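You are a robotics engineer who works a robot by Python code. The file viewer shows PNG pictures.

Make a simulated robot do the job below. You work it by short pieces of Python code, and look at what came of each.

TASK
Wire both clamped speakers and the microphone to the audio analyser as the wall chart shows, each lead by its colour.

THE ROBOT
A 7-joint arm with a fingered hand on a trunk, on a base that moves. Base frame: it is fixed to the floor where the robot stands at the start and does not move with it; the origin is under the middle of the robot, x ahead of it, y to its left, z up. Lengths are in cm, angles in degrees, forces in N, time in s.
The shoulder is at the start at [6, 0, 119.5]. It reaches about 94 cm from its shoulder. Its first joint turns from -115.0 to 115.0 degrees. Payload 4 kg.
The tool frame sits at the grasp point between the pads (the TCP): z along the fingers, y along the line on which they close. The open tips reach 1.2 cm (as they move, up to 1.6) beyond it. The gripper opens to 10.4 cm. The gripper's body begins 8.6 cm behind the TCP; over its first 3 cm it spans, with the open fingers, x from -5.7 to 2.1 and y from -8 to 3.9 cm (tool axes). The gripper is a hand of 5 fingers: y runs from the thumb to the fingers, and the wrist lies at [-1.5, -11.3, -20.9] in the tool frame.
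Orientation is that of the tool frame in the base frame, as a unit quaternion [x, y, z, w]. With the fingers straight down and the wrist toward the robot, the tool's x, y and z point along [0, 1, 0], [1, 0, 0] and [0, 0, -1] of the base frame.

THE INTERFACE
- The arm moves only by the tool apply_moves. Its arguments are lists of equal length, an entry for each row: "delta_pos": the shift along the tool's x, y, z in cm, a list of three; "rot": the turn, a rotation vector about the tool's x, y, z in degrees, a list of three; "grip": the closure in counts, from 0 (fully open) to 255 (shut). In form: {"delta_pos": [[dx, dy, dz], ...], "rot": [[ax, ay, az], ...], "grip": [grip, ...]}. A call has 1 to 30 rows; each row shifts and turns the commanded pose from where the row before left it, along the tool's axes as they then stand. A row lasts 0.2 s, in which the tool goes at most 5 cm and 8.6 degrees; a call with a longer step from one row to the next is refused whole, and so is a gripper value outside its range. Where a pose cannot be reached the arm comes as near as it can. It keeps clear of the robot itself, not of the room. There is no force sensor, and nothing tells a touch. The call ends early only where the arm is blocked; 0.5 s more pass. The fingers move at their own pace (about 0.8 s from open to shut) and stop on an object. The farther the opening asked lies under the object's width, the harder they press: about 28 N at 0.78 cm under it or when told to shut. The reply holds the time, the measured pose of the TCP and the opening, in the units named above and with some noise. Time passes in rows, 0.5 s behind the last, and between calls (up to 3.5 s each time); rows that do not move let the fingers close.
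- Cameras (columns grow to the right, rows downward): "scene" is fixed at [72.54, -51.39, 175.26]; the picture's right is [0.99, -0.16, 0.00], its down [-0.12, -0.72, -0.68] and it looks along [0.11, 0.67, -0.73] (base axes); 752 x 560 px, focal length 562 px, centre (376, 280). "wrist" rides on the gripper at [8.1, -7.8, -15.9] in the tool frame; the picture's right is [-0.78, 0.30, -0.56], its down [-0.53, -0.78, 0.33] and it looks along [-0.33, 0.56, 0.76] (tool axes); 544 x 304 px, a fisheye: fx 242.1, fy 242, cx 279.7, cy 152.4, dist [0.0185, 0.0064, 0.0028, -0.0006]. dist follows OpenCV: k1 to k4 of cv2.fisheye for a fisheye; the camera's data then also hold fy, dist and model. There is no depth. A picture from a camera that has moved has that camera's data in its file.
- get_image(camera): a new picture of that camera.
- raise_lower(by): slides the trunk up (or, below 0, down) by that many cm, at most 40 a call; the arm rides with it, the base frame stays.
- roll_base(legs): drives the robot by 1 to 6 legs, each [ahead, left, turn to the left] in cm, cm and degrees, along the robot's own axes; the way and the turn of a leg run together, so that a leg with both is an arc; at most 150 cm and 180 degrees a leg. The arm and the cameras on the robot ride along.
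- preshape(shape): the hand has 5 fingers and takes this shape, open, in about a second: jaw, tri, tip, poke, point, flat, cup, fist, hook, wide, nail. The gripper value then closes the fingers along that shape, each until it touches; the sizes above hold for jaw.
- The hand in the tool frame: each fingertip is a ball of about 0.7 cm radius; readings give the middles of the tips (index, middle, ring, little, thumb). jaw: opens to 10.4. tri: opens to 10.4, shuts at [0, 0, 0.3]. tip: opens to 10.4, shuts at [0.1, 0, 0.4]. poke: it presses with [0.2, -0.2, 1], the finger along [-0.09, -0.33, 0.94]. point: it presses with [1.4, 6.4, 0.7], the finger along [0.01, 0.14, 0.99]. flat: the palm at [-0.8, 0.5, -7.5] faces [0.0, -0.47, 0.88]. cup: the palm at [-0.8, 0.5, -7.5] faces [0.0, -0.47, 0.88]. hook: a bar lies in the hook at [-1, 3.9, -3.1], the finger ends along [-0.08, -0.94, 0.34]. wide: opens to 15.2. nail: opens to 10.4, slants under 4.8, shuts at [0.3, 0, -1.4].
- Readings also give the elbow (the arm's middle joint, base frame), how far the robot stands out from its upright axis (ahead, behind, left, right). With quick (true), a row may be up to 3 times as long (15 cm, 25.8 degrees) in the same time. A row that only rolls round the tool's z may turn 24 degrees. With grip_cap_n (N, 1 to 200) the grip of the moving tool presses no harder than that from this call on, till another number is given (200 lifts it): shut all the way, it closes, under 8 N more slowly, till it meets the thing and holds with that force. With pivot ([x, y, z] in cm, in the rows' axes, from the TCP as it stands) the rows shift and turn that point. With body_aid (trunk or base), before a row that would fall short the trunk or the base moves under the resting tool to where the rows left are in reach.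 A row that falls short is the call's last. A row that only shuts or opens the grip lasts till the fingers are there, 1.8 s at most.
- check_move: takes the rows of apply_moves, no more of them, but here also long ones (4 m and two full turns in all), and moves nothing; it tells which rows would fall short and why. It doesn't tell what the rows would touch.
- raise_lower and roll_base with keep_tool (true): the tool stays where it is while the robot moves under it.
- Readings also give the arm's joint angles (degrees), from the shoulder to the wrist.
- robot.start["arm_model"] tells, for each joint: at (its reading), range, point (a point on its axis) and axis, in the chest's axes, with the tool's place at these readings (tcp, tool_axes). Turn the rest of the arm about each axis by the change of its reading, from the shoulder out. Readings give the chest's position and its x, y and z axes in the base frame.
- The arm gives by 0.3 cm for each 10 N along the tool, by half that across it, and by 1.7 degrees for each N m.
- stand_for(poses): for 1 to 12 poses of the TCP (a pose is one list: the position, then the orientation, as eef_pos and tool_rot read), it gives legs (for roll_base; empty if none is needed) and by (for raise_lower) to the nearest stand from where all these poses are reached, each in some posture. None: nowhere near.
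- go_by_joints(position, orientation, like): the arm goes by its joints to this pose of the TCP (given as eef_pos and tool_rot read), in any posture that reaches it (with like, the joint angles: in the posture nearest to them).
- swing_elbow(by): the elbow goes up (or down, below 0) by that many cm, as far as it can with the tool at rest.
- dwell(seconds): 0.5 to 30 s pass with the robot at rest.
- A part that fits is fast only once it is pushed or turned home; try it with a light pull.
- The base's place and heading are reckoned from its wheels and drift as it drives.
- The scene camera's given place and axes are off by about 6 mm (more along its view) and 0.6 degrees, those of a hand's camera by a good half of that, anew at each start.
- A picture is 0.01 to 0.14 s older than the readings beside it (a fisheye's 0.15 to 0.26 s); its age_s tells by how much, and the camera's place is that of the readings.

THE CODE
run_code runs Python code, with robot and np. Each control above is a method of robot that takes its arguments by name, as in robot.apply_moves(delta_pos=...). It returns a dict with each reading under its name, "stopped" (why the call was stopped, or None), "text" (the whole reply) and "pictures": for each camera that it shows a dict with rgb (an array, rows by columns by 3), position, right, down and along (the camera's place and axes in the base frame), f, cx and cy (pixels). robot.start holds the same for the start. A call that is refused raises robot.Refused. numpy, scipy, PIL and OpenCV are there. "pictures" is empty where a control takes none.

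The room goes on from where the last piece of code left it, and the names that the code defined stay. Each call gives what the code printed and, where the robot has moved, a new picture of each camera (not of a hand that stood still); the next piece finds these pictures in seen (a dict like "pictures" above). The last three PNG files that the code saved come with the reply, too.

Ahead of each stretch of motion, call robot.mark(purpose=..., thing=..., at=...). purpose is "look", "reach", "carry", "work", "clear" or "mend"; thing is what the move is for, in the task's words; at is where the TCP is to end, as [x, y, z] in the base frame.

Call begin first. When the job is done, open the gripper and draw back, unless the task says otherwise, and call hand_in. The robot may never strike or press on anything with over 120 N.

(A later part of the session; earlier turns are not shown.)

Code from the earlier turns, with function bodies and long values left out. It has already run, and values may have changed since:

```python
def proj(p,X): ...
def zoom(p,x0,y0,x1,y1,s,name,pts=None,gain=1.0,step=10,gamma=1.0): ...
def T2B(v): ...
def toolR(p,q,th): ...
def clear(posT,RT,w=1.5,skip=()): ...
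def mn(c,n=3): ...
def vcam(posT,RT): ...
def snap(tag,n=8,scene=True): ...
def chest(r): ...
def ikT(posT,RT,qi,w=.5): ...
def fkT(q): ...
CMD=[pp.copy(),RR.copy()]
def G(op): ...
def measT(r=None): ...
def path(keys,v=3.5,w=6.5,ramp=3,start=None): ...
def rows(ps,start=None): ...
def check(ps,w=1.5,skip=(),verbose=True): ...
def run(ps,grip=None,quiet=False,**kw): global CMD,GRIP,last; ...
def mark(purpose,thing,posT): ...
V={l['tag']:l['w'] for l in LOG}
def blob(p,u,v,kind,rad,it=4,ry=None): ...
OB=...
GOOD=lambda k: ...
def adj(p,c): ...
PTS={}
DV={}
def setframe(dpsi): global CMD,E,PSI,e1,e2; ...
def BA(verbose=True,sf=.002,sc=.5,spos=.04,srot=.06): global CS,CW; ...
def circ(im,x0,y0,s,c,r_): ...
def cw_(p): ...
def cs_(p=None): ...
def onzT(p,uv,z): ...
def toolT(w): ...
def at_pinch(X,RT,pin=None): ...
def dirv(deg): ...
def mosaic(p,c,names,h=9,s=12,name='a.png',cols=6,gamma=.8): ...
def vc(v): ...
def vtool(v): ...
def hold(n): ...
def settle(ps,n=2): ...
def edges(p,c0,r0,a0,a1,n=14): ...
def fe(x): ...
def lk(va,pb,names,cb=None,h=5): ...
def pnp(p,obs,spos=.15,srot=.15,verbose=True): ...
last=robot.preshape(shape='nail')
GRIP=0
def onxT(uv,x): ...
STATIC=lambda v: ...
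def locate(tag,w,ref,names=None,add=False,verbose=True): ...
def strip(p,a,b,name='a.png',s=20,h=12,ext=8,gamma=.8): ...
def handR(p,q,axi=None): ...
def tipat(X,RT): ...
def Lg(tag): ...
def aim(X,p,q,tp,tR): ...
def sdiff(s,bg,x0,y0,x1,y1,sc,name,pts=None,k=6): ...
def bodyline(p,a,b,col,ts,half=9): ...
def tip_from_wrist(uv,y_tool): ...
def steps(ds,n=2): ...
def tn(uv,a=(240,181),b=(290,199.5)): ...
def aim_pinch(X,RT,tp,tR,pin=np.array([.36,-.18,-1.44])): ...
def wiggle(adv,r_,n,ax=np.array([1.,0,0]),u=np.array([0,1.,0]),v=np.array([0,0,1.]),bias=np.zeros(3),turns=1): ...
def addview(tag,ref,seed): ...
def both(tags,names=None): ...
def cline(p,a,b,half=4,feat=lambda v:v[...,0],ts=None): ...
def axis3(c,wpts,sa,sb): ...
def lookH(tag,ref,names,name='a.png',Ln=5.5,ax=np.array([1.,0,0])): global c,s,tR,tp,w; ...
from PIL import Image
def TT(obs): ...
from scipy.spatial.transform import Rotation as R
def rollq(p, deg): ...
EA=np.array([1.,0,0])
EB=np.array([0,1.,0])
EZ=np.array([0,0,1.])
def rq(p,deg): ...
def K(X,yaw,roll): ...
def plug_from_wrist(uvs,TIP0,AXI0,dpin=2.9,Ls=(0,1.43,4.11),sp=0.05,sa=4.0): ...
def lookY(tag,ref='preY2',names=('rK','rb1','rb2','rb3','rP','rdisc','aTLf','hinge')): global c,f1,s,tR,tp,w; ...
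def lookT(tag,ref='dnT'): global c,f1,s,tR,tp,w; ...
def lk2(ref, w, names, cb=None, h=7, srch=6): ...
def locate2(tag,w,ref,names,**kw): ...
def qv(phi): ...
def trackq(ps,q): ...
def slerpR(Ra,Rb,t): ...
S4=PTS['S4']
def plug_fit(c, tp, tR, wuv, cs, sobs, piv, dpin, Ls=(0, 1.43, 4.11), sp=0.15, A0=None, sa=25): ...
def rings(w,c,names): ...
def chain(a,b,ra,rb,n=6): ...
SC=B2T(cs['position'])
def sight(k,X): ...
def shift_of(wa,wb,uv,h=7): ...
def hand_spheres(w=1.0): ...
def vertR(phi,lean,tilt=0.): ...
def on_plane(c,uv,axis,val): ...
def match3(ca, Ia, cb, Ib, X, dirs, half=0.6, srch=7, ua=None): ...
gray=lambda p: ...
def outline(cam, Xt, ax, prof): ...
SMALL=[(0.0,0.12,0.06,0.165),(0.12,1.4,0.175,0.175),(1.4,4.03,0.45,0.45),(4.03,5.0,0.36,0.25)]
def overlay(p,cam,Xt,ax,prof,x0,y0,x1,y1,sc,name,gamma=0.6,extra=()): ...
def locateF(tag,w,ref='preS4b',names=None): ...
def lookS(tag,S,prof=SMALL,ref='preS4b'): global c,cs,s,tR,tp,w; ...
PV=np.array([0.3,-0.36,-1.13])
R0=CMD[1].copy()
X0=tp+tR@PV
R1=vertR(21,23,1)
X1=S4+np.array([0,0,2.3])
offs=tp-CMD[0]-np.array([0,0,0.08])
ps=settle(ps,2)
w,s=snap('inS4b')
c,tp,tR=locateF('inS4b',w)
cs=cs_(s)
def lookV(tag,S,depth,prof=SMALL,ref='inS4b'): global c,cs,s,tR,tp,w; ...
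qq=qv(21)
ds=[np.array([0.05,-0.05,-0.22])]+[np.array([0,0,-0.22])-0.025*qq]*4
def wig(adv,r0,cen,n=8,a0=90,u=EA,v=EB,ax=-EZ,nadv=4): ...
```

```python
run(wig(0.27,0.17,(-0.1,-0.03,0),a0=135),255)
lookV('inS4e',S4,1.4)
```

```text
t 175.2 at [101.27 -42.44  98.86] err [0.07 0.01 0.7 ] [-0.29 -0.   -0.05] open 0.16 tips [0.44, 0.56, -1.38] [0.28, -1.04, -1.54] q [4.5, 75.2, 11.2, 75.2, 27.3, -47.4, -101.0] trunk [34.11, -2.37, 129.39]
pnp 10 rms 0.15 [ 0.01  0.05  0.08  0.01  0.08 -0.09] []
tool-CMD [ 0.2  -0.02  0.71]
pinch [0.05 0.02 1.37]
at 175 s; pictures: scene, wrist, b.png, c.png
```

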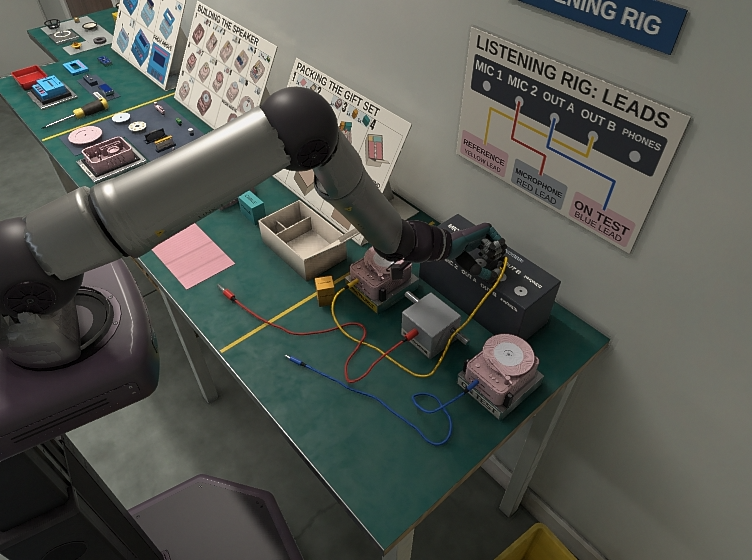

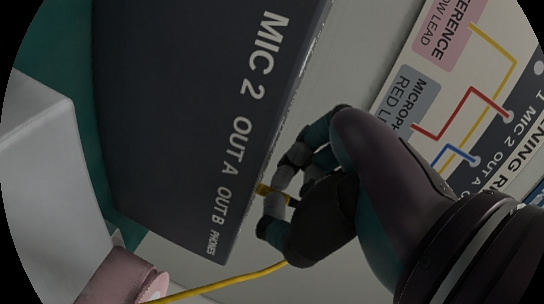

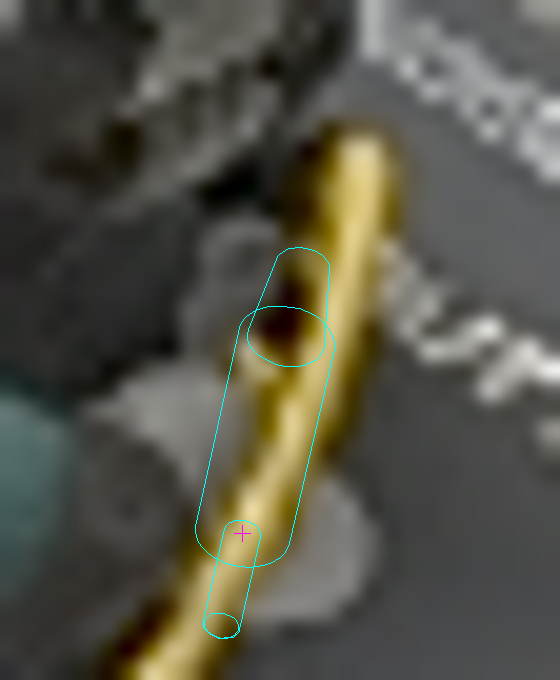

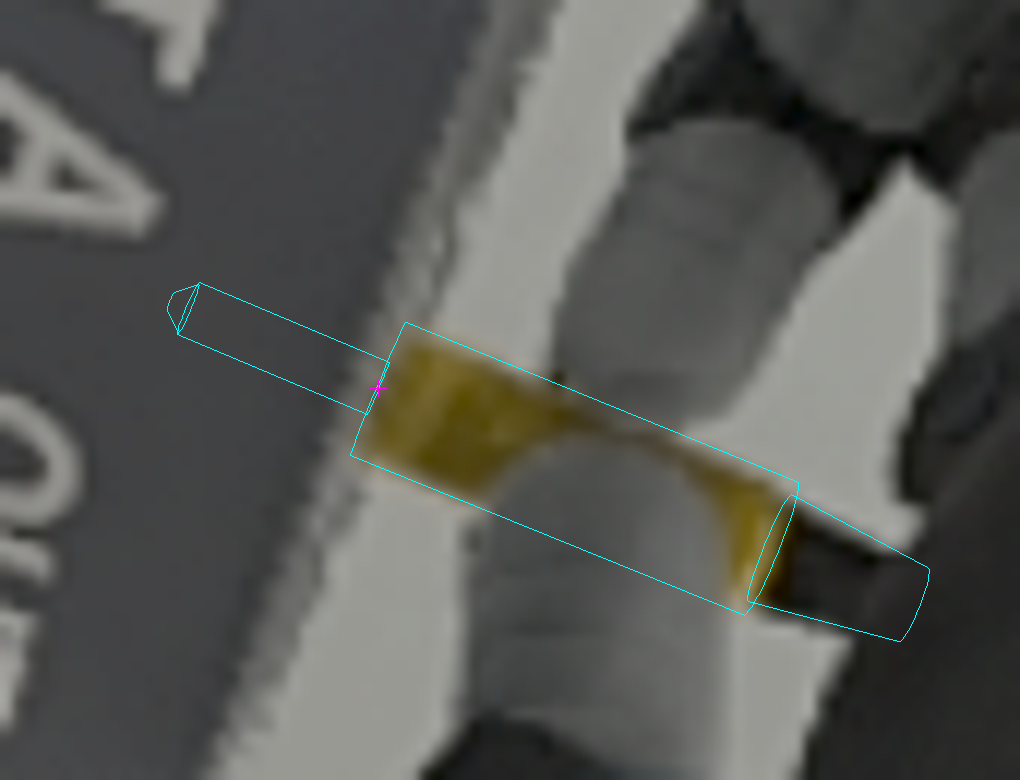

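```python
run(steps([(0.04,0.02,0.35),(0.04,0.02,0.35),(0.03,0.02,0.25)],2),255)
lookV('inS4f',S4,1.4)
Image.fromarray(np.clip(255*(s['rgb'][180:460,200:580]/255.)**0.8,0,255).astype(np.uint8)).resize((1330,980),Image.LANCZOS).save('a.png')
```

```text
t 176.3 at [101.29 -42.31  99.06] err [-0.03  0.09 -0.05] [-0.11  0.43  0.07] open 0.09 tips [0.44, 0.56, -1.38] [0.57, -1.1, -1.53] q [4.5, 74.4, 11.0, 76.0, 27.8, -47.1, -101.2] trunk [34.26, -2.26, 129.39]
pnp 10 rms 0.15 [ 0.06 -0.02  0.12  0.02  0.1  -0.1 ] []
tool-CMD [ 0.06 -0.11 -0.08]
pinch [ 0.02 -0.01  1.54]
at 176 s; pictures: scene, wrist, b.png, c.png, a.png
```

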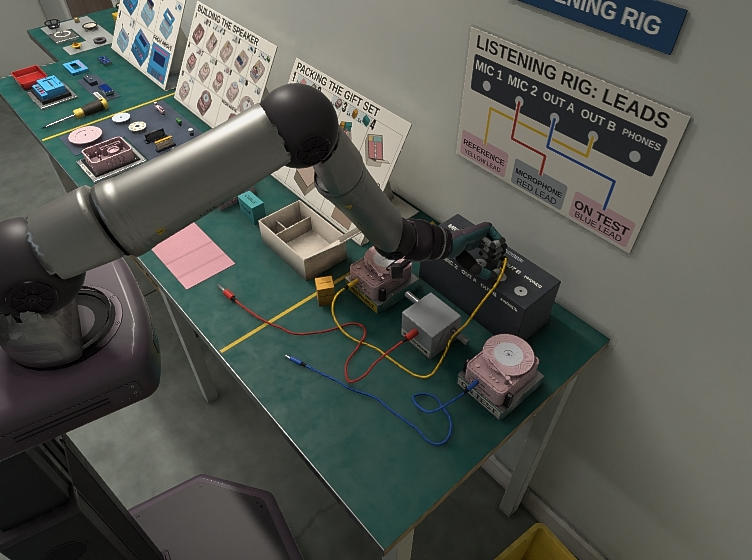

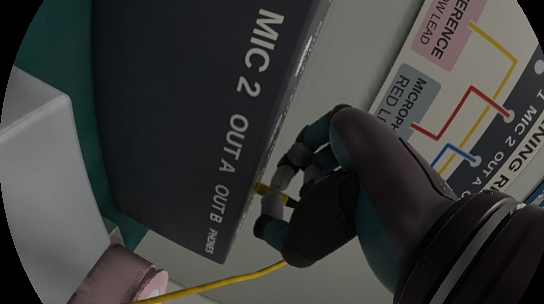

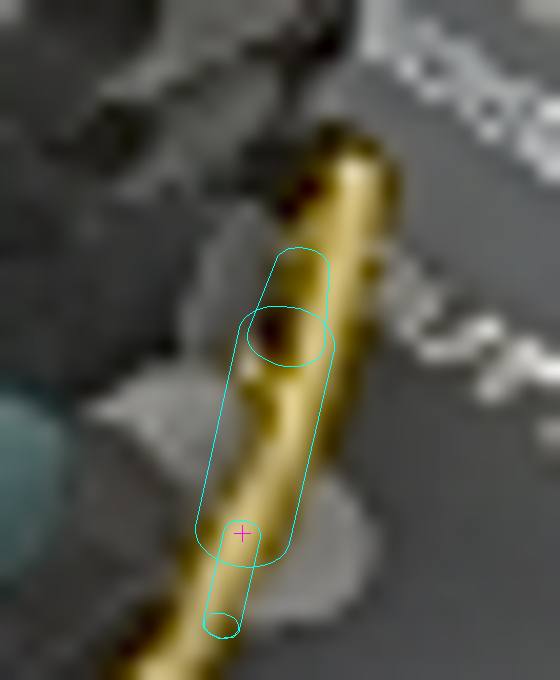

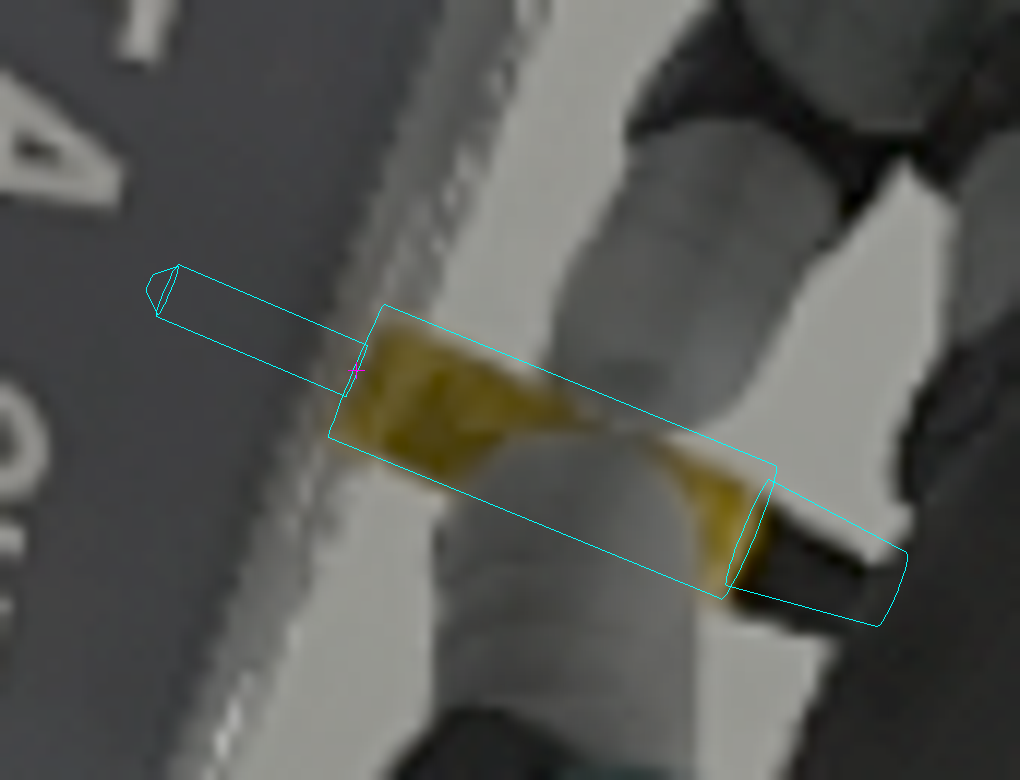

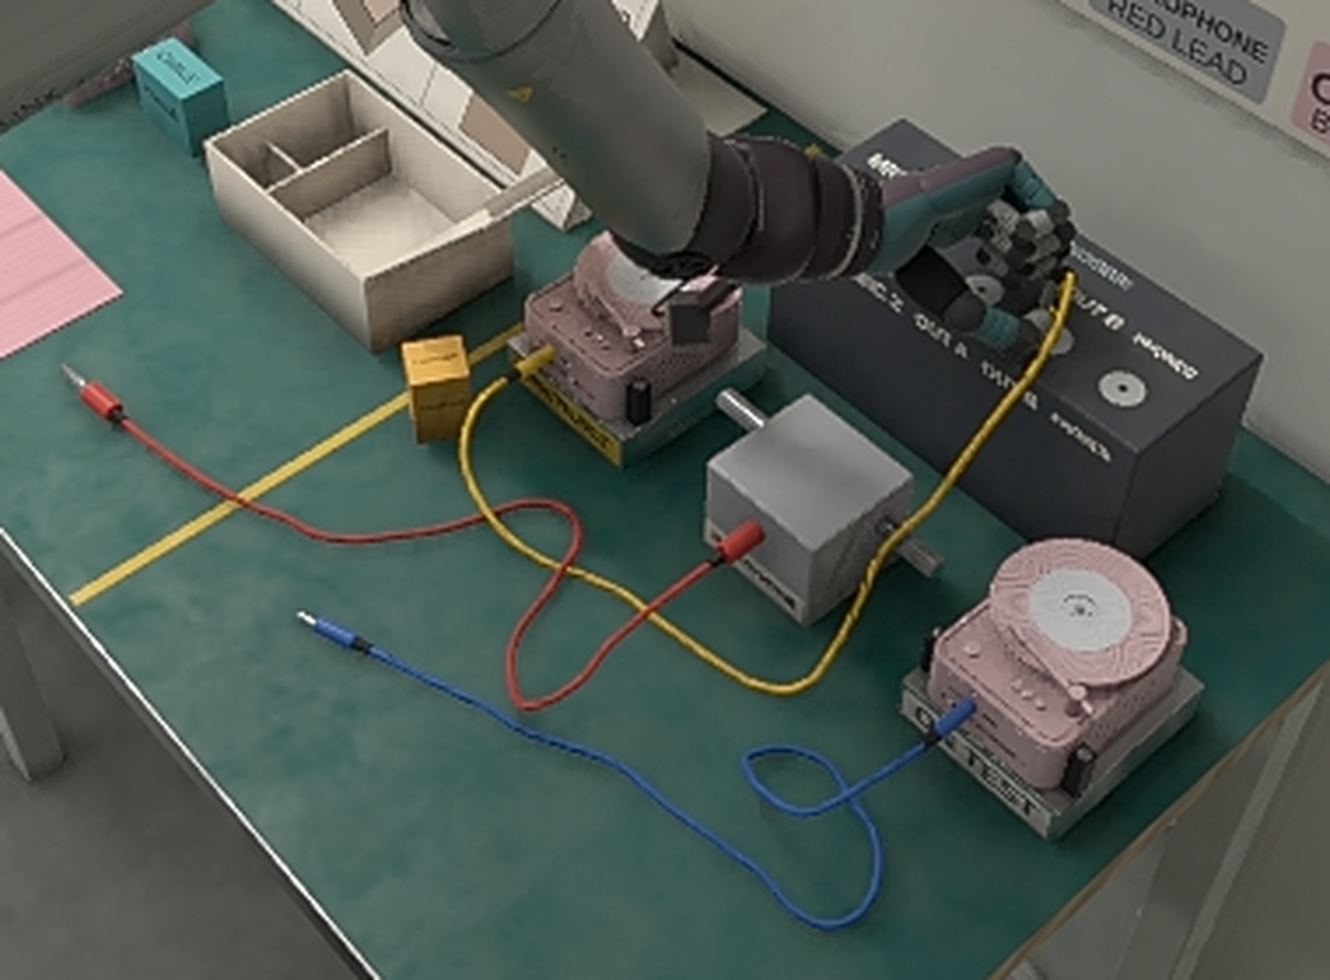

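```python
im2,fB=strip(s,(284.8,355.2),(300.5,363.5),'a.png',s=32,h=7,ext=9,gamma=0.7)
im3,fR=strip(s,(217.6,284),(232,297.5),'b.png',s=32,h=7,ext=9,gamma=0.7)
```

```text
at 176 s; pictures: a.png, b.png
```

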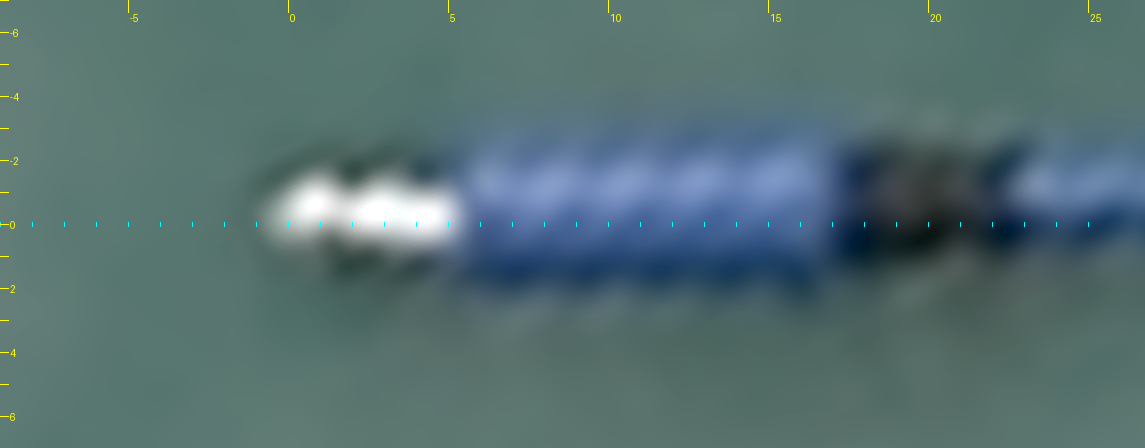

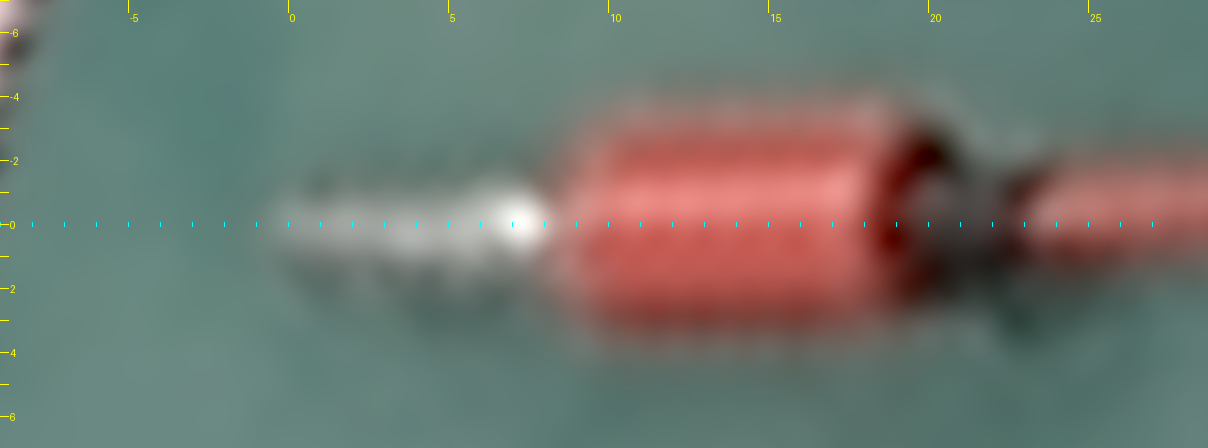

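```python
PTS['B1t']=onzT(cs,fB(-0.6,-0.1),85.79); PTS['B1f']=onzT(cs,fB(5.9,-0.25),85.79); PTS['B1r']=onzT(cs,fB(17.7,-0.45),85.79)
dB=PTS['B1t']-PTS['B1r']; yawB=np.degrees(np.arctan2(dB[1],dB[0])); print(PTS['B1t'],PTS['B1f'],PTS['B1r'],np.linalg.norm(dB),yawB)
pB=dirv(yawB)
XB=PTS['B1r']+1.2*pB
P0,R0=CMD[0].copy(),CMD[1].copy(); qq=qv(21)
RB1=toolR(dirv(yawB-4),EZ,28)
hov=at_pinch(XB+np.array([0,0,3.4]),RB1)
ka=(P0+1.7*qq+np.array([0,0,1.3]),R0)
kb=(P0+3.0*qq+np.array([-2.5,0,6.0]),slerpR(R0,RB1,0.12))
kc=at_pinch(np.array([86,-35,107.]),slerpR(R0,RB1,0.5))
kd=at_pinch(np.array([70,-28,99.]),slerpR(R0,RB1,0.9))
psR=settle(path([ka,kb,kc,kd,hov],v=3.2,w=6.5,ramp=3),2)
check(psR,2.0)
Q=np.array([x[0] for x in trackq(psR,np.array(last['joint angles']))]); print(np.round(Q[::4]))
for k in psR[:12]: print(mn(clear(k[0],k[1],2.0)))
```

```text
[ 62.84 -21.38  85.79] [ 63.29 -22.7   85.79] [ 64.08 -25.08  85.79] 3.8983234787061156 108.5557349182576
23 rows [('an', 1.5), ('lid', 3.1), ('refd', 4.1), ('table', 4.8)] every row is in reach
fingertips at the last pose, as now bent (base frame): [[67.2, 14.6, 90.8], [69.0, 11.8, 94.2], [70.3, 10.4, 94.0], [71.0, 9.5, 93.9], [66.0, 13.4, 91.0]]
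[[ -4.  73.   0.  77.  31. -44. -93.]
 [ -2.  53.   0.  94.  30. -26. -80.]
 [  7.  40.   3. 106. -20. -10. -21.]
 [ 13.  39.   0. 117. -78. -25.  43.]
 [ 22.  52.   0. 122. -80. -41.  41.]
 [ 25.  69.   0. 119. -74. -47.  30.]]
[('an', 1.5), ('refd', 4.1), ('lid', 4.1)]
[('an', 3.1), ('lid', 4.4), ('refd', 5.5)]
[('lid', 3.1), ('an', 5.9), ('refd', 9.7)]
[('lid', 3.6), ('an', 7.6), ('refd', 13.3)]
[('lid', 5.1), ('an', 8.4), ('mic', 13.9)]
[('lid', 6.9), ('an', 9.5), ('mic', 14.5)]
[('lid', 8.9), ('an', 10.6), ('mic', 14.9)]
[('lid', 10.8), ('an', 11.8), ('mic', 15.3)]
[('lid', 11.7), ('an', 13.2), ('mic', 15.5)]
[('lid', 11.1), ('an', 14.6), ('mic', 15.5)]
[('lid', 10.3), ('mic', 14.9), ('refd', 16.0)]
[('lid', 9.3), ('mic', 14.2), ('refd', 15.3)]
at 176 s; pictures: scene, wrist
```

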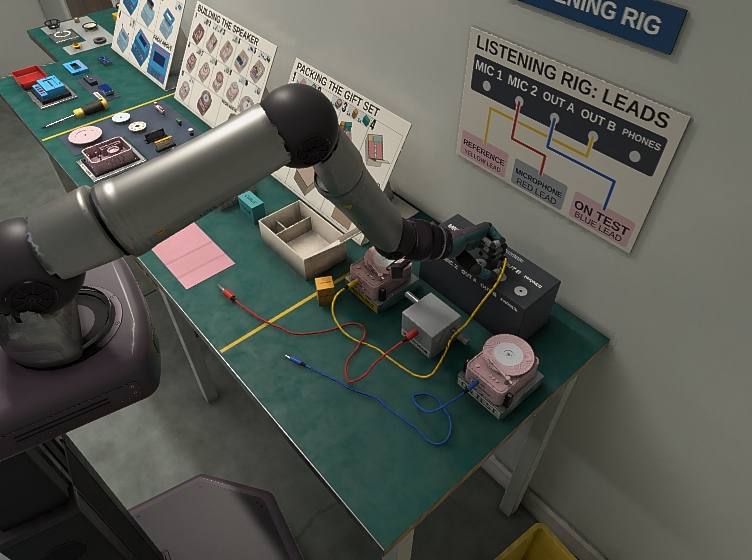

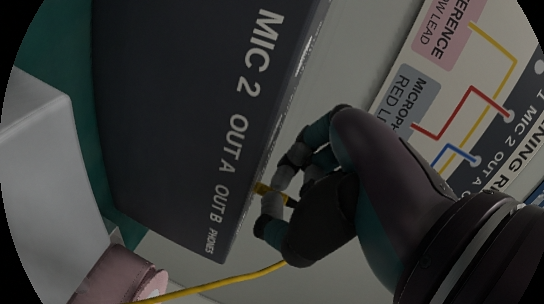

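```python
mark('clear','yellow lead plug in OUT B',ka[0])
run(steps([(0,0,-0.12),(0,0,0)],0),206,quiet=True)
ka=(P0+1.9*qq+np.array([0,0,1.4]),R0)
kb=(P0+3.8*qq+np.array([-2.0,0,6.8]),slerpR(R0,RB1,0.12))
kc=at_pinch(np.array([85,-33.5,106.5]),slerpR(R0,RB1,0.5))
psR=settle(path([ka,kb,kc,kd,hov],v=3.0,w=6.0,ramp=4),2)
check(psR,2.0)
mark('reach','blue lead, free plug',psR[-1][0])
run(psR,206)
w,s=snap('hovB1')
cw=cw_(w)
im=mosaic(w,cw,['B1t','B1f','B1r','yl','yr1','yr2','oR','oF','gFR','ref','rK','rP'],h=12,s=9,name='a.png',cols=6)
Image.fromarray(np.clip(255*(w['rgb']/255.)**0.8,0,255).astype(np.uint8)).resize((1360,760),Image.LANCZOS).save('b.png')
```

```text
25 rows [('an', 1.3), ('lid', 2.6), ('refd', 4.0), ('table', 4.8)] every row is in reach
fingertips at the last pose, as now bent (base frame): [[68.1, 15.4, 90.7], [68.7, 11.9, 93.4], [69.8, 10.4, 93.4], [70.7, 9.5, 93.4], [65.7, 12.7, 90.8]]
t 182.5 at [ 63.66 -24.09  89.56] err [-0.18 -0.    0.15] [-0.17  0.16  0.04] open 2.04 tips [0.34, 1.77, -1.47] [0.33, -1.82, -1.48] q [70.0, 86.1, 40.0, 119.5, 15.9, -1.1, -90.1] trunk [34.19, -2.67, 129.38]
at 183 s; pictures: scene, wrist, a.png, b.png
```

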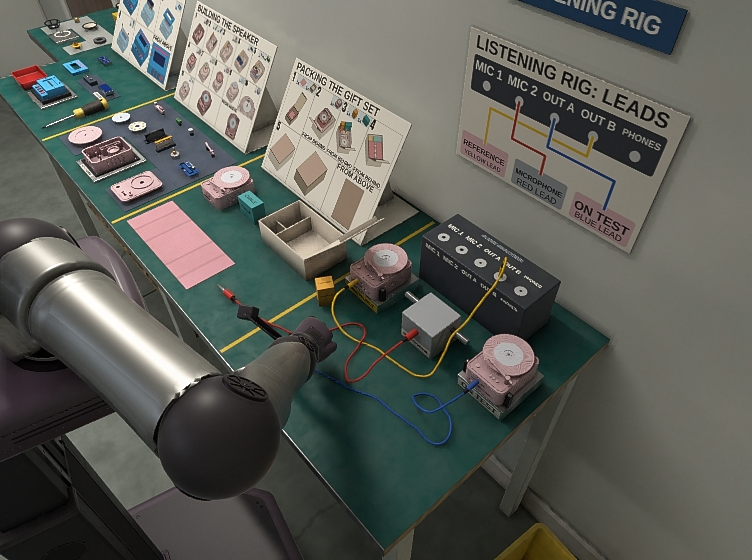

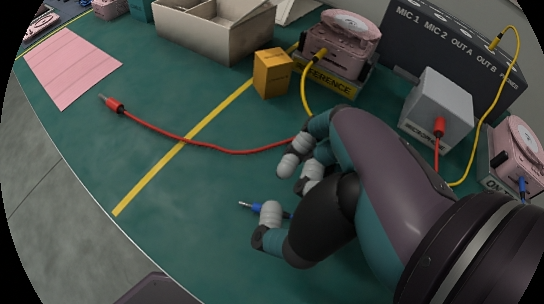

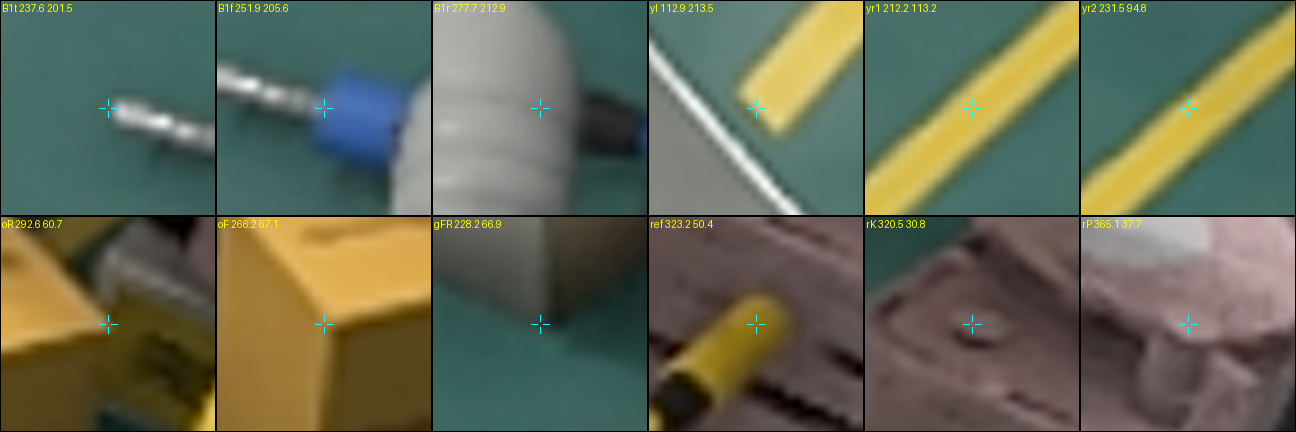

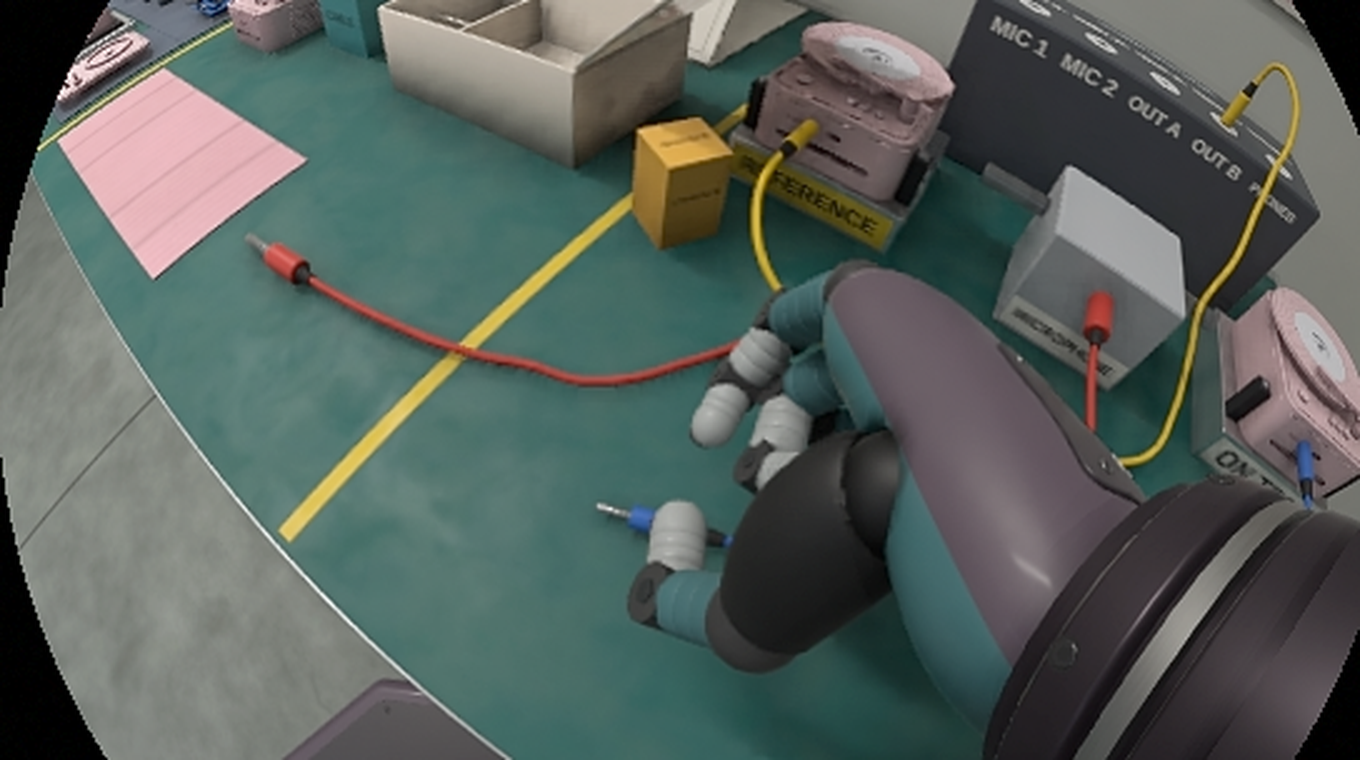

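```python
off={'B1t':(0.3,0.1),'B1f':(0.0,0.2),'yl':(0.3,0.7),'oR':(-0.3,0),'oF':(0.5,0),'gFR':(1.0,0.3),'rK':(0.5,0.3)}
ob={n:tuple(proj(cw,T2B(PTS[n]))+np.array(o)) for n,o in off.items()}
V['hovB1']=w; OB['hovB1']=ob; DV['hovB1']=pnp(w,ob)
c=vc('hovB1'); tp,tR=vtool('hovB1'); print('tool-CMD',tp-CMD[0])
ft=np.array(last['fingertips'])[[0,4]]
Bt=on_plane(c,(238.0,201.6),2,85.79); Bf=on_plane(c,(251.6,205.8),2,85.79); Be=on_plane(c,(289.3,215.3),2,85.79)
print(Bt,Bf,Be,np.linalg.norm(Bt-Be))
pB=(Bt-Be)/np.linalg.norm(Bt-Be); print(np.degrees(np.arctan2(pB[1],pB[0])))
XB=Bf-1.5*pB+0.13*np.cross(pB,EZ); XB[2]=85.68
k=aim_pinch(XB,CMD[1].copy(),tp,tR,pin=ft.mean(0)); print(XB,k[0])
up=(k[0]+np.array([0,0,1.6]),k[1])
ps=settle(path([up,k],v=1.2,w=4,ramp=2),2); check(ps,2.0)
mark('reach','blue lead, free plug',k[0])
run(ps,GRIP)
w,s=snap('dnB1')
zoom(w,200,120,360,260,6,'a.png',gamma=0.75)
```

```text
pnp 7 rms 0.32 [ 0.   -0.01  0.01  0.02 -0.08  0.  ] []
tool-CMD [-0.08  0.12  0.1 ]
[ 62.86 -21.38  85.79] [ 63.27 -22.66  85.79] [ 64.5  -26.07  85.79] 4.9653148999426255
109.31543251070346
[ 63.88 -24.03  85.68] [ 63.89 -23.75  84.12]
8 rows [('table', -0.5), ('orange', 9.1), ('lid', 13.7), ('refb', 14.0)] every row is in reach
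fingertips at the last pose, as now bent (base frame): [[67.9, 15.6, 85.4], [68.4, 12.3, 87.8], [69.5, 10.8, 87.8], [70.4, 9.9, 87.9], [65.6, 13.0, 85.5]]
t 184.4 at [ 63.84 -23.76  84.31] err [-0.05 -0.    0.19] [-0.24  0.1   0.38] open 2.07 tips [0.34, 1.77, -1.47] [0.33, -1.82, -1.48] q [69.6, 94.7, 37.6, 112.9, 12.1, -1.4, -92.0] trunk [34.16, -2.7, 129.39]
at 184 s; pictures: scene, wrist, a.png
```

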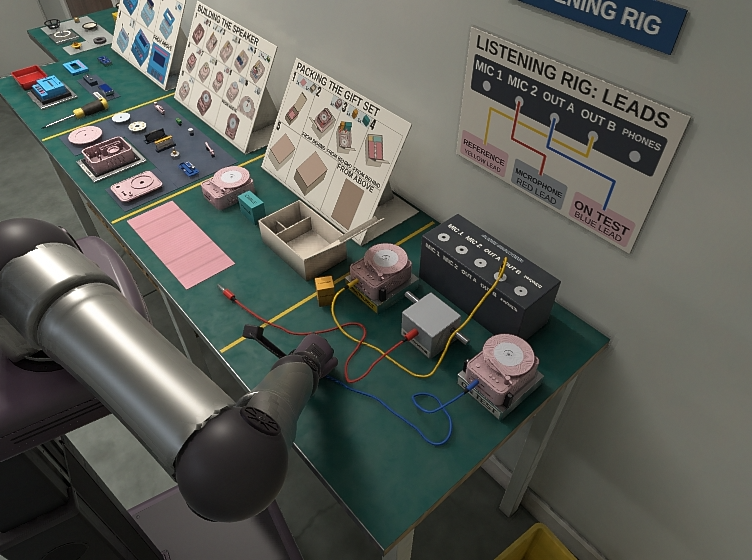

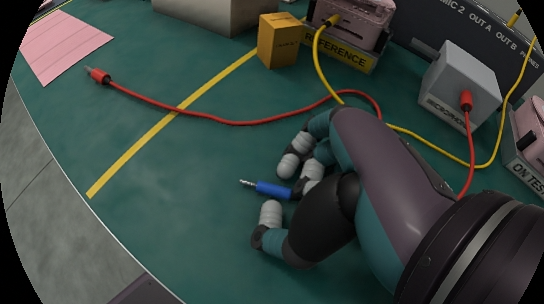

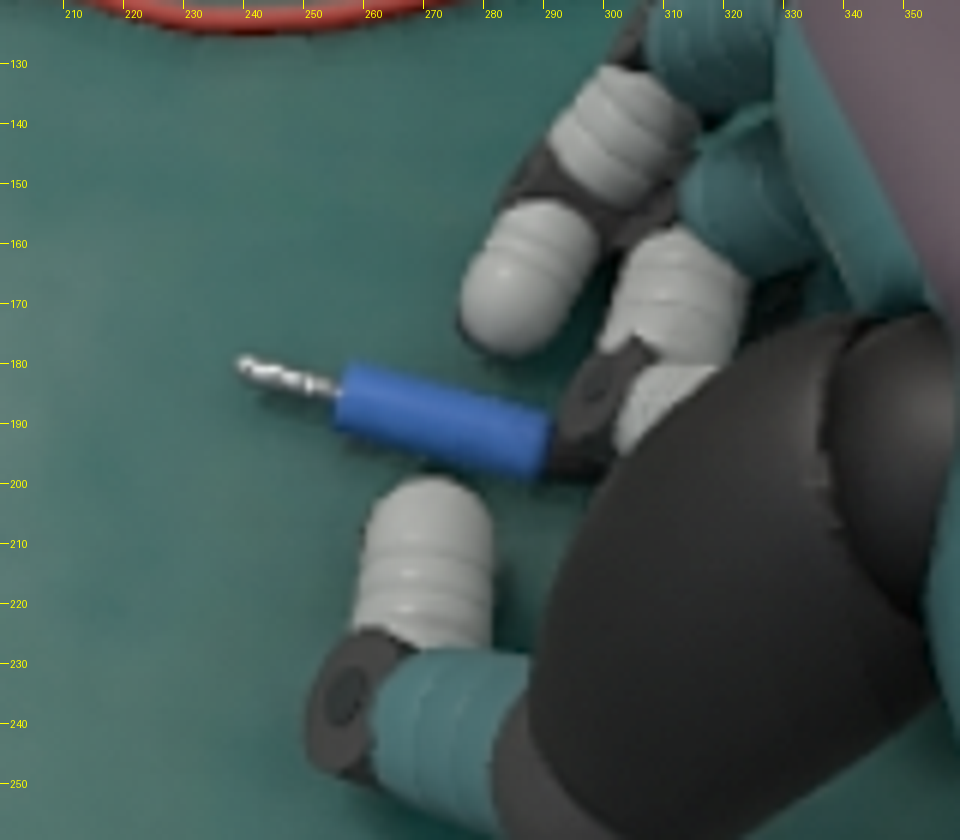

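```python
c,tp,tR=locate2('dnB1',w,'hovB1',['B1t','yl','oR','oF','gFR'])
print(list(OB['dnB1']))
for f_ in np.array(last['fingertips'])[[0,4]]: print(tp+tR@f_)
print(on_plane(c,(238.5,179.4),2,85.79),on_plane(c,(256.3,184.9),2,85.79),on_plane(c,(290,194.6),2,85.79),Bt,Bf)
```

```text
pnp 5 rms 0.58 [-0.04 -0.04  0.07 -0.04 -0.11  0.13] [('oR', [1.3, 0.0]), ('gFR', [-0.8, -0.1])]
tool-CMD [-0.06  0.06  0.27]
['B1t', 'yl', 'oR', 'oF', 'gFR']
[ 65.64 -23.62  85.84]
[ 62.17 -24.55  85.85]
[ 62.86 -21.35  85.79] [ 63.27 -22.68  85.79] [ 64.07 -25.15  85.79] [ 62.86 -21.38  85.79] [ 63.27 -22.66  85.79]
at 184 s; pictures: none, as the robot has not moved
```

```python
run(steps([(0,0,-0.1),(0,0,0)],0),[206,255],grip_cap_n=7,quiet=True)
run(steps([(0,0,0.08)],1),255)
w,s=snap('grB1')
zoom(w,200,120,360,260,6,'a.png',gamma=0.75)
```

```text
t 186.6 at [ 63.91 -23.65  84.33] err [0.02 0.11 0.23] [ 0.12 -0.11  0.  ] open 0.5 tips [0.42, 0.73, -1.37] [0.44, -1.17, -1.71] q [70.2, 95.3, 37.7, 112.8, 11.9, -1.4, -92.2] trunk [34.15, -2.68, 129.38]
at 187 s; pictures: scene, wrist, a.png
```

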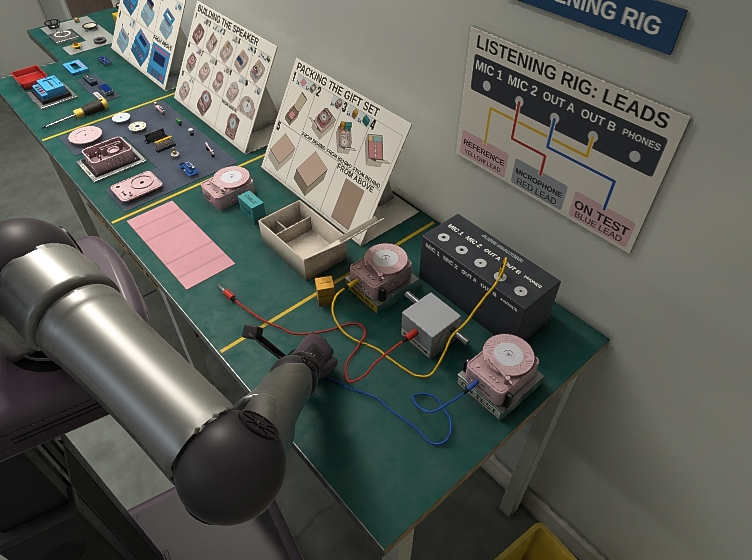

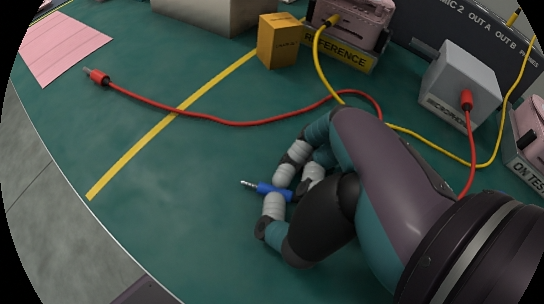

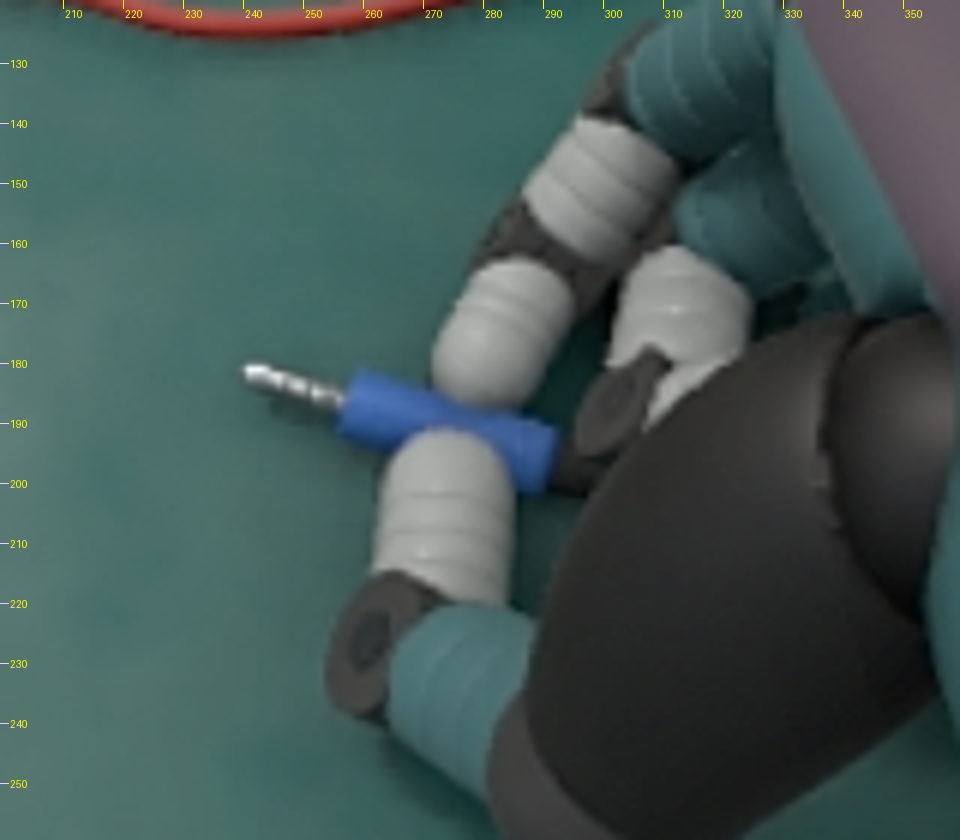

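```python
mark('carry','blue lead, free plug, to OUT A',PTS['S3']+np.array([0.7,-0.7,3.5]))
run(steps([(0,0,0.5),(0,0,0.8),(0,0,0.8)],0),255,grip_cap_n=7,quiet=True)
run(steps([(0,0,0.5),(0,0,0.5),(0,0,0.5)],1),255,grip_cap_n=26)
w,s=snap('liftB1')
im1,f1=strip(w,(238,186.7),(291.5,199.5),'a.png',s=16,h=16,ext=10,gamma=0.7)
```

```text
t 189.2 at [ 63.75 -23.82  87.55] err [-0.14 -0.06 -0.15] [ 0.03  0.02 -0.18] open 0.16 tips [0.56, 0.7, -1.29] [0.31, -1.08, -1.39] q [70.3, 89.9, 39.2, 117.4, 13.2, -1.8, -89.8] trunk [34.19, -2.67, 129.38]
at 189 s; pictures: scene, wrist, a.png
```

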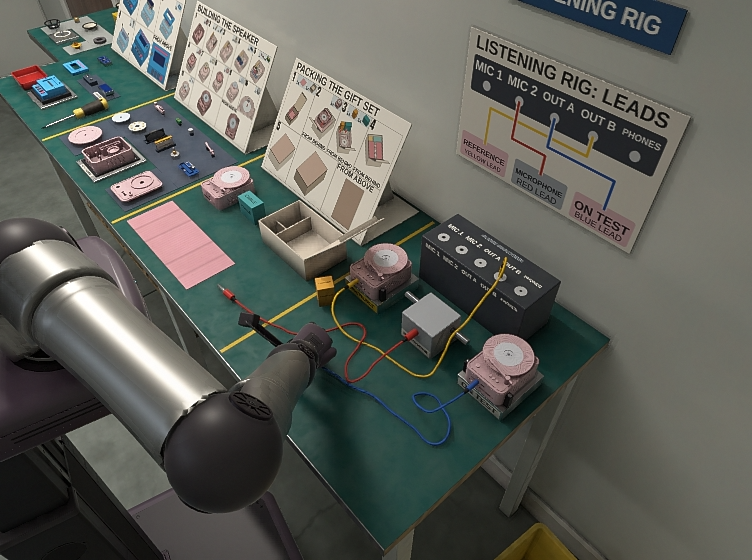

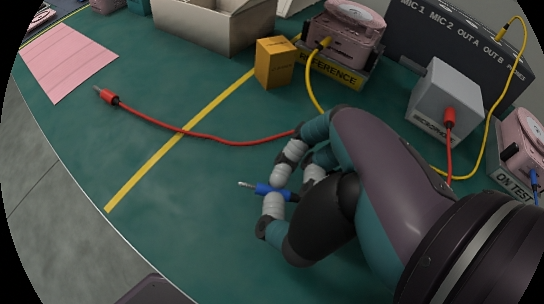

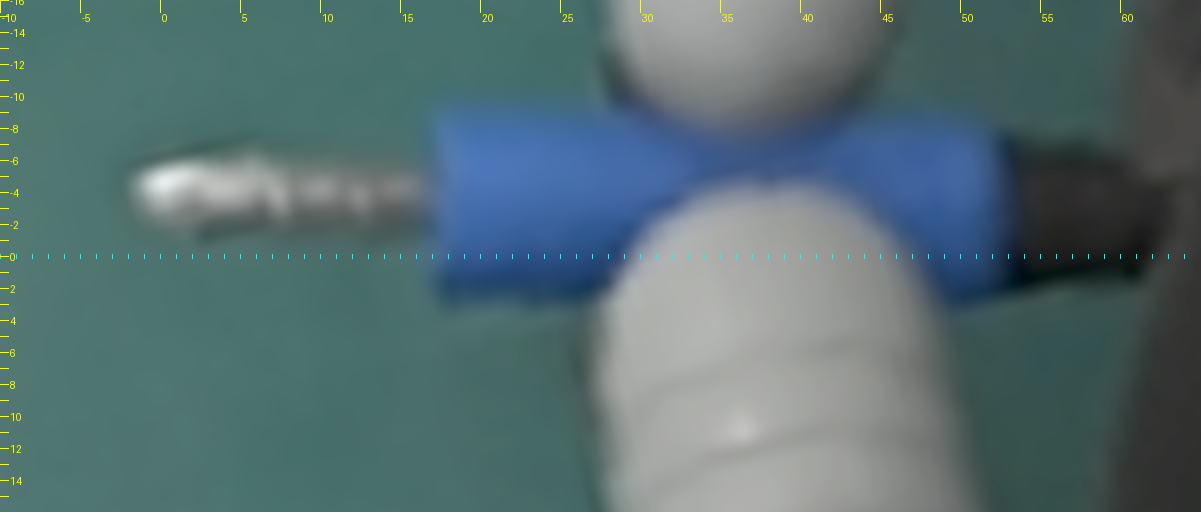

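```python
UVB=[f1(-1.8,-3.9),f1(17.0,-3.3),f1(52.3,-2.8)]
r_=plug_from_wrist(UVB,np.array([2.75,-0.45,0.25]),np.array([0.88,-0.06,0.47]),dpin=2.95,Ls=(0,1.41,4.04),sp=0.08); print(r_)
TIP,AXI=r_[0],r_[1]
S3=PTS['S3']
for phi in (25,30,35,40,45):
    RTf=handR(-EZ,qv(phi)); print(phi,[mn(clear(*tipat(S3+[0,0,dz],RTf),0.3))[:2] for dz in (3,0.5,-1.7)])
RTf=handR(-EZ,qv(36)); R0=CMD[1].copy()
def rolled(Rm,deg):
    ax=Rm@AXI; return R.from_rotvec(np.radians(deg)*ax).as_matrix()@Rm
print('thumb z after roll -20',(rolled(R0,-20)@np.array([0,-1,0]))[2])
keys=[tipat(np.array([65,-23,93.5]),rolled(slerpR(R0,RTf,0.03),-6)),
      tipat(np.array([73,-28,101.]),rolled(slerpR(R0,RTf,0.18),-20)),
      tipat(np.array([86,-33,105.]),rolled(slerpR(R0,RTf,0.45),-25)),
      tipat(np.array([96.5,-35.8,103.5]),rolled(slerpR(R0,RTf,0.8),-10)),
      tipat(S3+np.array([0,0,2.5]),RTf)]
ps=settle(path(keys,v=2.6,w=6.0,ramp=3),2); check(ps,0.3)
for i,k in enumerate(ps):
    ax=k[1]@AXI; X=k[0]+k[1]@TIP; d=SC-X; d/=np.linalg.norm(d)
    print(i,np.round(X),np.round(ax,2),'sight %.1f %.1f'%(sight(k,X),sight(k,X-1.6*ax)),'ang %.0f'%np.degrees(np.arccos(-d@ax)),mn(clear(k[0],k[1],0.3))[:2])
```

```text
(array([ 2.81, -0.53,  0.15]), array([ 0.89, -0.1 ,  0.45]), array([ 0.04,  0.02, -0.04,  1.02,  1.17, -1.77]), array([ 0.1 ,  0.06,  0.04, -0.03, -0.14,  0.01]))
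25 [[('lid', 1.9), ('an', 5.3)], [('an', 2.8), ('lid', 3.1)], [('an', 0.6), ('lid', 2.0)]]
30 [[('lid', 3.2), ('an', 5.3)], [('an', 2.8), ('lid', 4.3)], [('an', 0.6), ('refd', 2.7)]]
35 [[('lid', 4.6), ('an', 5.3)], [('an', 2.8), ('refd', 5.4)], [('an', 0.6), ('refd', 3.6)]]
40 [[('an', 5.3), ('lid', 6.1)], [('an', 2.8), ('refd', 6.4)], [('an', 0.6), ('refd', 4.8)]]
45 [[('an', 5.3), ('lid', 7.6)], [('an', 2.8), ('mic', 6.3)], [('an', 0.6), ('mic', 4.2)]]
thumb z after roll -20 -0.3422696472653999
26 rows [('table', 3.9), ('an', 4.8), ('lid', 5.0), ('refd', 7.4)] every row is in reach
fingertips at the last pose, as now bent (base frame): [[104.3, 24.8, 103.0], [100.7, 24.9, 106.2], [100.7, 24.5, 107.9], [100.6, 24.2, 109.2], [103.6, 23.1, 103.1]]
0 [ 63. -22.  90.] [-0.34  0.94  0.01] sight -0.7 -1.4 ang 65 [('table', 3.9), ('orange', 9.8)]
1 [ 64. -22.  91.] [-0.34  0.94 -0.  ] sight -0.6 -1.2 ang 65 [('table', 5.4), ('orange', 10.0)]
2 [ 65. -23.  93.] [-0.35  0.94 -0.02] sight -0.3 -1.3 ang 64 [('table', 7.5), ('orange', 10.8)]
3 [ 66. -24.  95.] [-0.35  0.93 -0.07] sight -0.4 -1.6 ang 63 [('table', 9.5), ('lid', 10.5)]
4 [ 68. -25.  97.] [-0.36  0.93 -0.11] sight -0.7 -1.9 ang 61 [('lid', 9.5), ('table', 11.3)]
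5 [ 69. -26.  98.] [-0.36  0.92 -0.16] sight -0.9 -1.8 ang 60 [('lid', 8.6), ('mic', 12.1)]
6 [ 71. -27. 100.] [-0.36  0.91 -0.21] sight -1.1 -1.5 ang 59 [('lid', 8.2), ('mic', 12.3)]
7 [ 73. -28. 101.] [-0.36  0.9  -0.25] sight -1.1 -1.7 ang 58 [('lid', 8.3), ('mic', 12.6)]
8 [ 75. -29. 102.] [-0.36  0.88 -0.32] sight -1.6 -1.4 ang 56 [('lid', 8.7), ('mic', 12.7)]
9 [ 77. -30. 103.] [-0.36  0.85 -0.39] sight -2.0 -1.5 ang 55 [('lid', 9.5), ('mic', 12.6)]
10 [ 79. -31. 104.] [-0.35  0.82 -0.45] sight -1.9 -1.9 ang 54 [('lid', 10.3), ('mic', 12.8)]
11 [ 81. -31. 104.] [-0.35  0.79 -0.51] sight -2.0 -2.1 ang 53 [('lid', 11.0), ('mic', 13.2)]
12 [ 84. -32. 105.] [-0.33  0.75 -0.57] sight -2.3 -1.7 ang 52 [('lid', 11.7), ('mic', 13.7)]
13 [ 86. -33. 105.] [-0.32  0.7  -0.64] sight -2.4 -1.4 ang 51 [('lid', 12.1), ('an', 13.7)]
14 [ 88. -34. 105.] [-0.28  0.64 -0.71] sight -1.8 -0.8 ang 50 [('lid', 12.2), ('an', 12.2)]
15 [ 90. -34. 105.] [-0.25  0.58 -0.78] sight -1.0 -0.2 ang 48 [('an', 10.9), ('lid', 12.3)]
16 [ 92. -35. 104.] [-0.22  0.5  -0.83] sight -0.7 -0.3 ang 47 [('an', 9.8), ('lid', 11.7)]
17 [ 94. -35. 104.] [-0.19  0.42 -0.88] sight -0.6 -0.4 ang 47 [('an', 9.0), ('lid', 10.3)]
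18 [ 95. -36. 104.] [-0.16  0.34 -0.93] sight -0.7 -0.6 ang 47 [('an', 8.4), ('lid', 9.1)]
19 [ 97. -36. 103.] [-0.13  0.25 -0.96] sight -0.7 -0.7 ang 47 [('lid', 7.8), ('an', 8.0)]
20 [ 98. -36. 103.] [-0.08  0.17 -0.98] sight -0.8 -0.6 ang 47 [('lid', 6.3), ('an', 7.2)]
21 [100. -36. 101.] [-0.04  0.09 -0.99] sight -0.5 -0.5 ang 47 [('lid', 5.3), ('an', 6.1)]
22 [100. -36. 101.] [-0.01  0.03 -1.  ] sight -0.3 -0.4 ang 47 [('lid', 5.1), ('an', 5.2)]
23 [101. -37. 100.] [ 0. -0. -1.] sight -0.2 -0.3 ang 47 [('an', 4.8), ('lid', 5.0)]
24 [101. -37. 100.] [ 0. -0. -1.] sight -0.2 -0.3 ang 47 [('an', 4.8), ('lid', 5.0)]
25 [101. -37. 100.] [ 0. -0. -1.] sight -0.2 -0.3 ang 47 [('an', 4.8), ('lid', 5.0)]
at 189 s; pictures: scene, wrist
```

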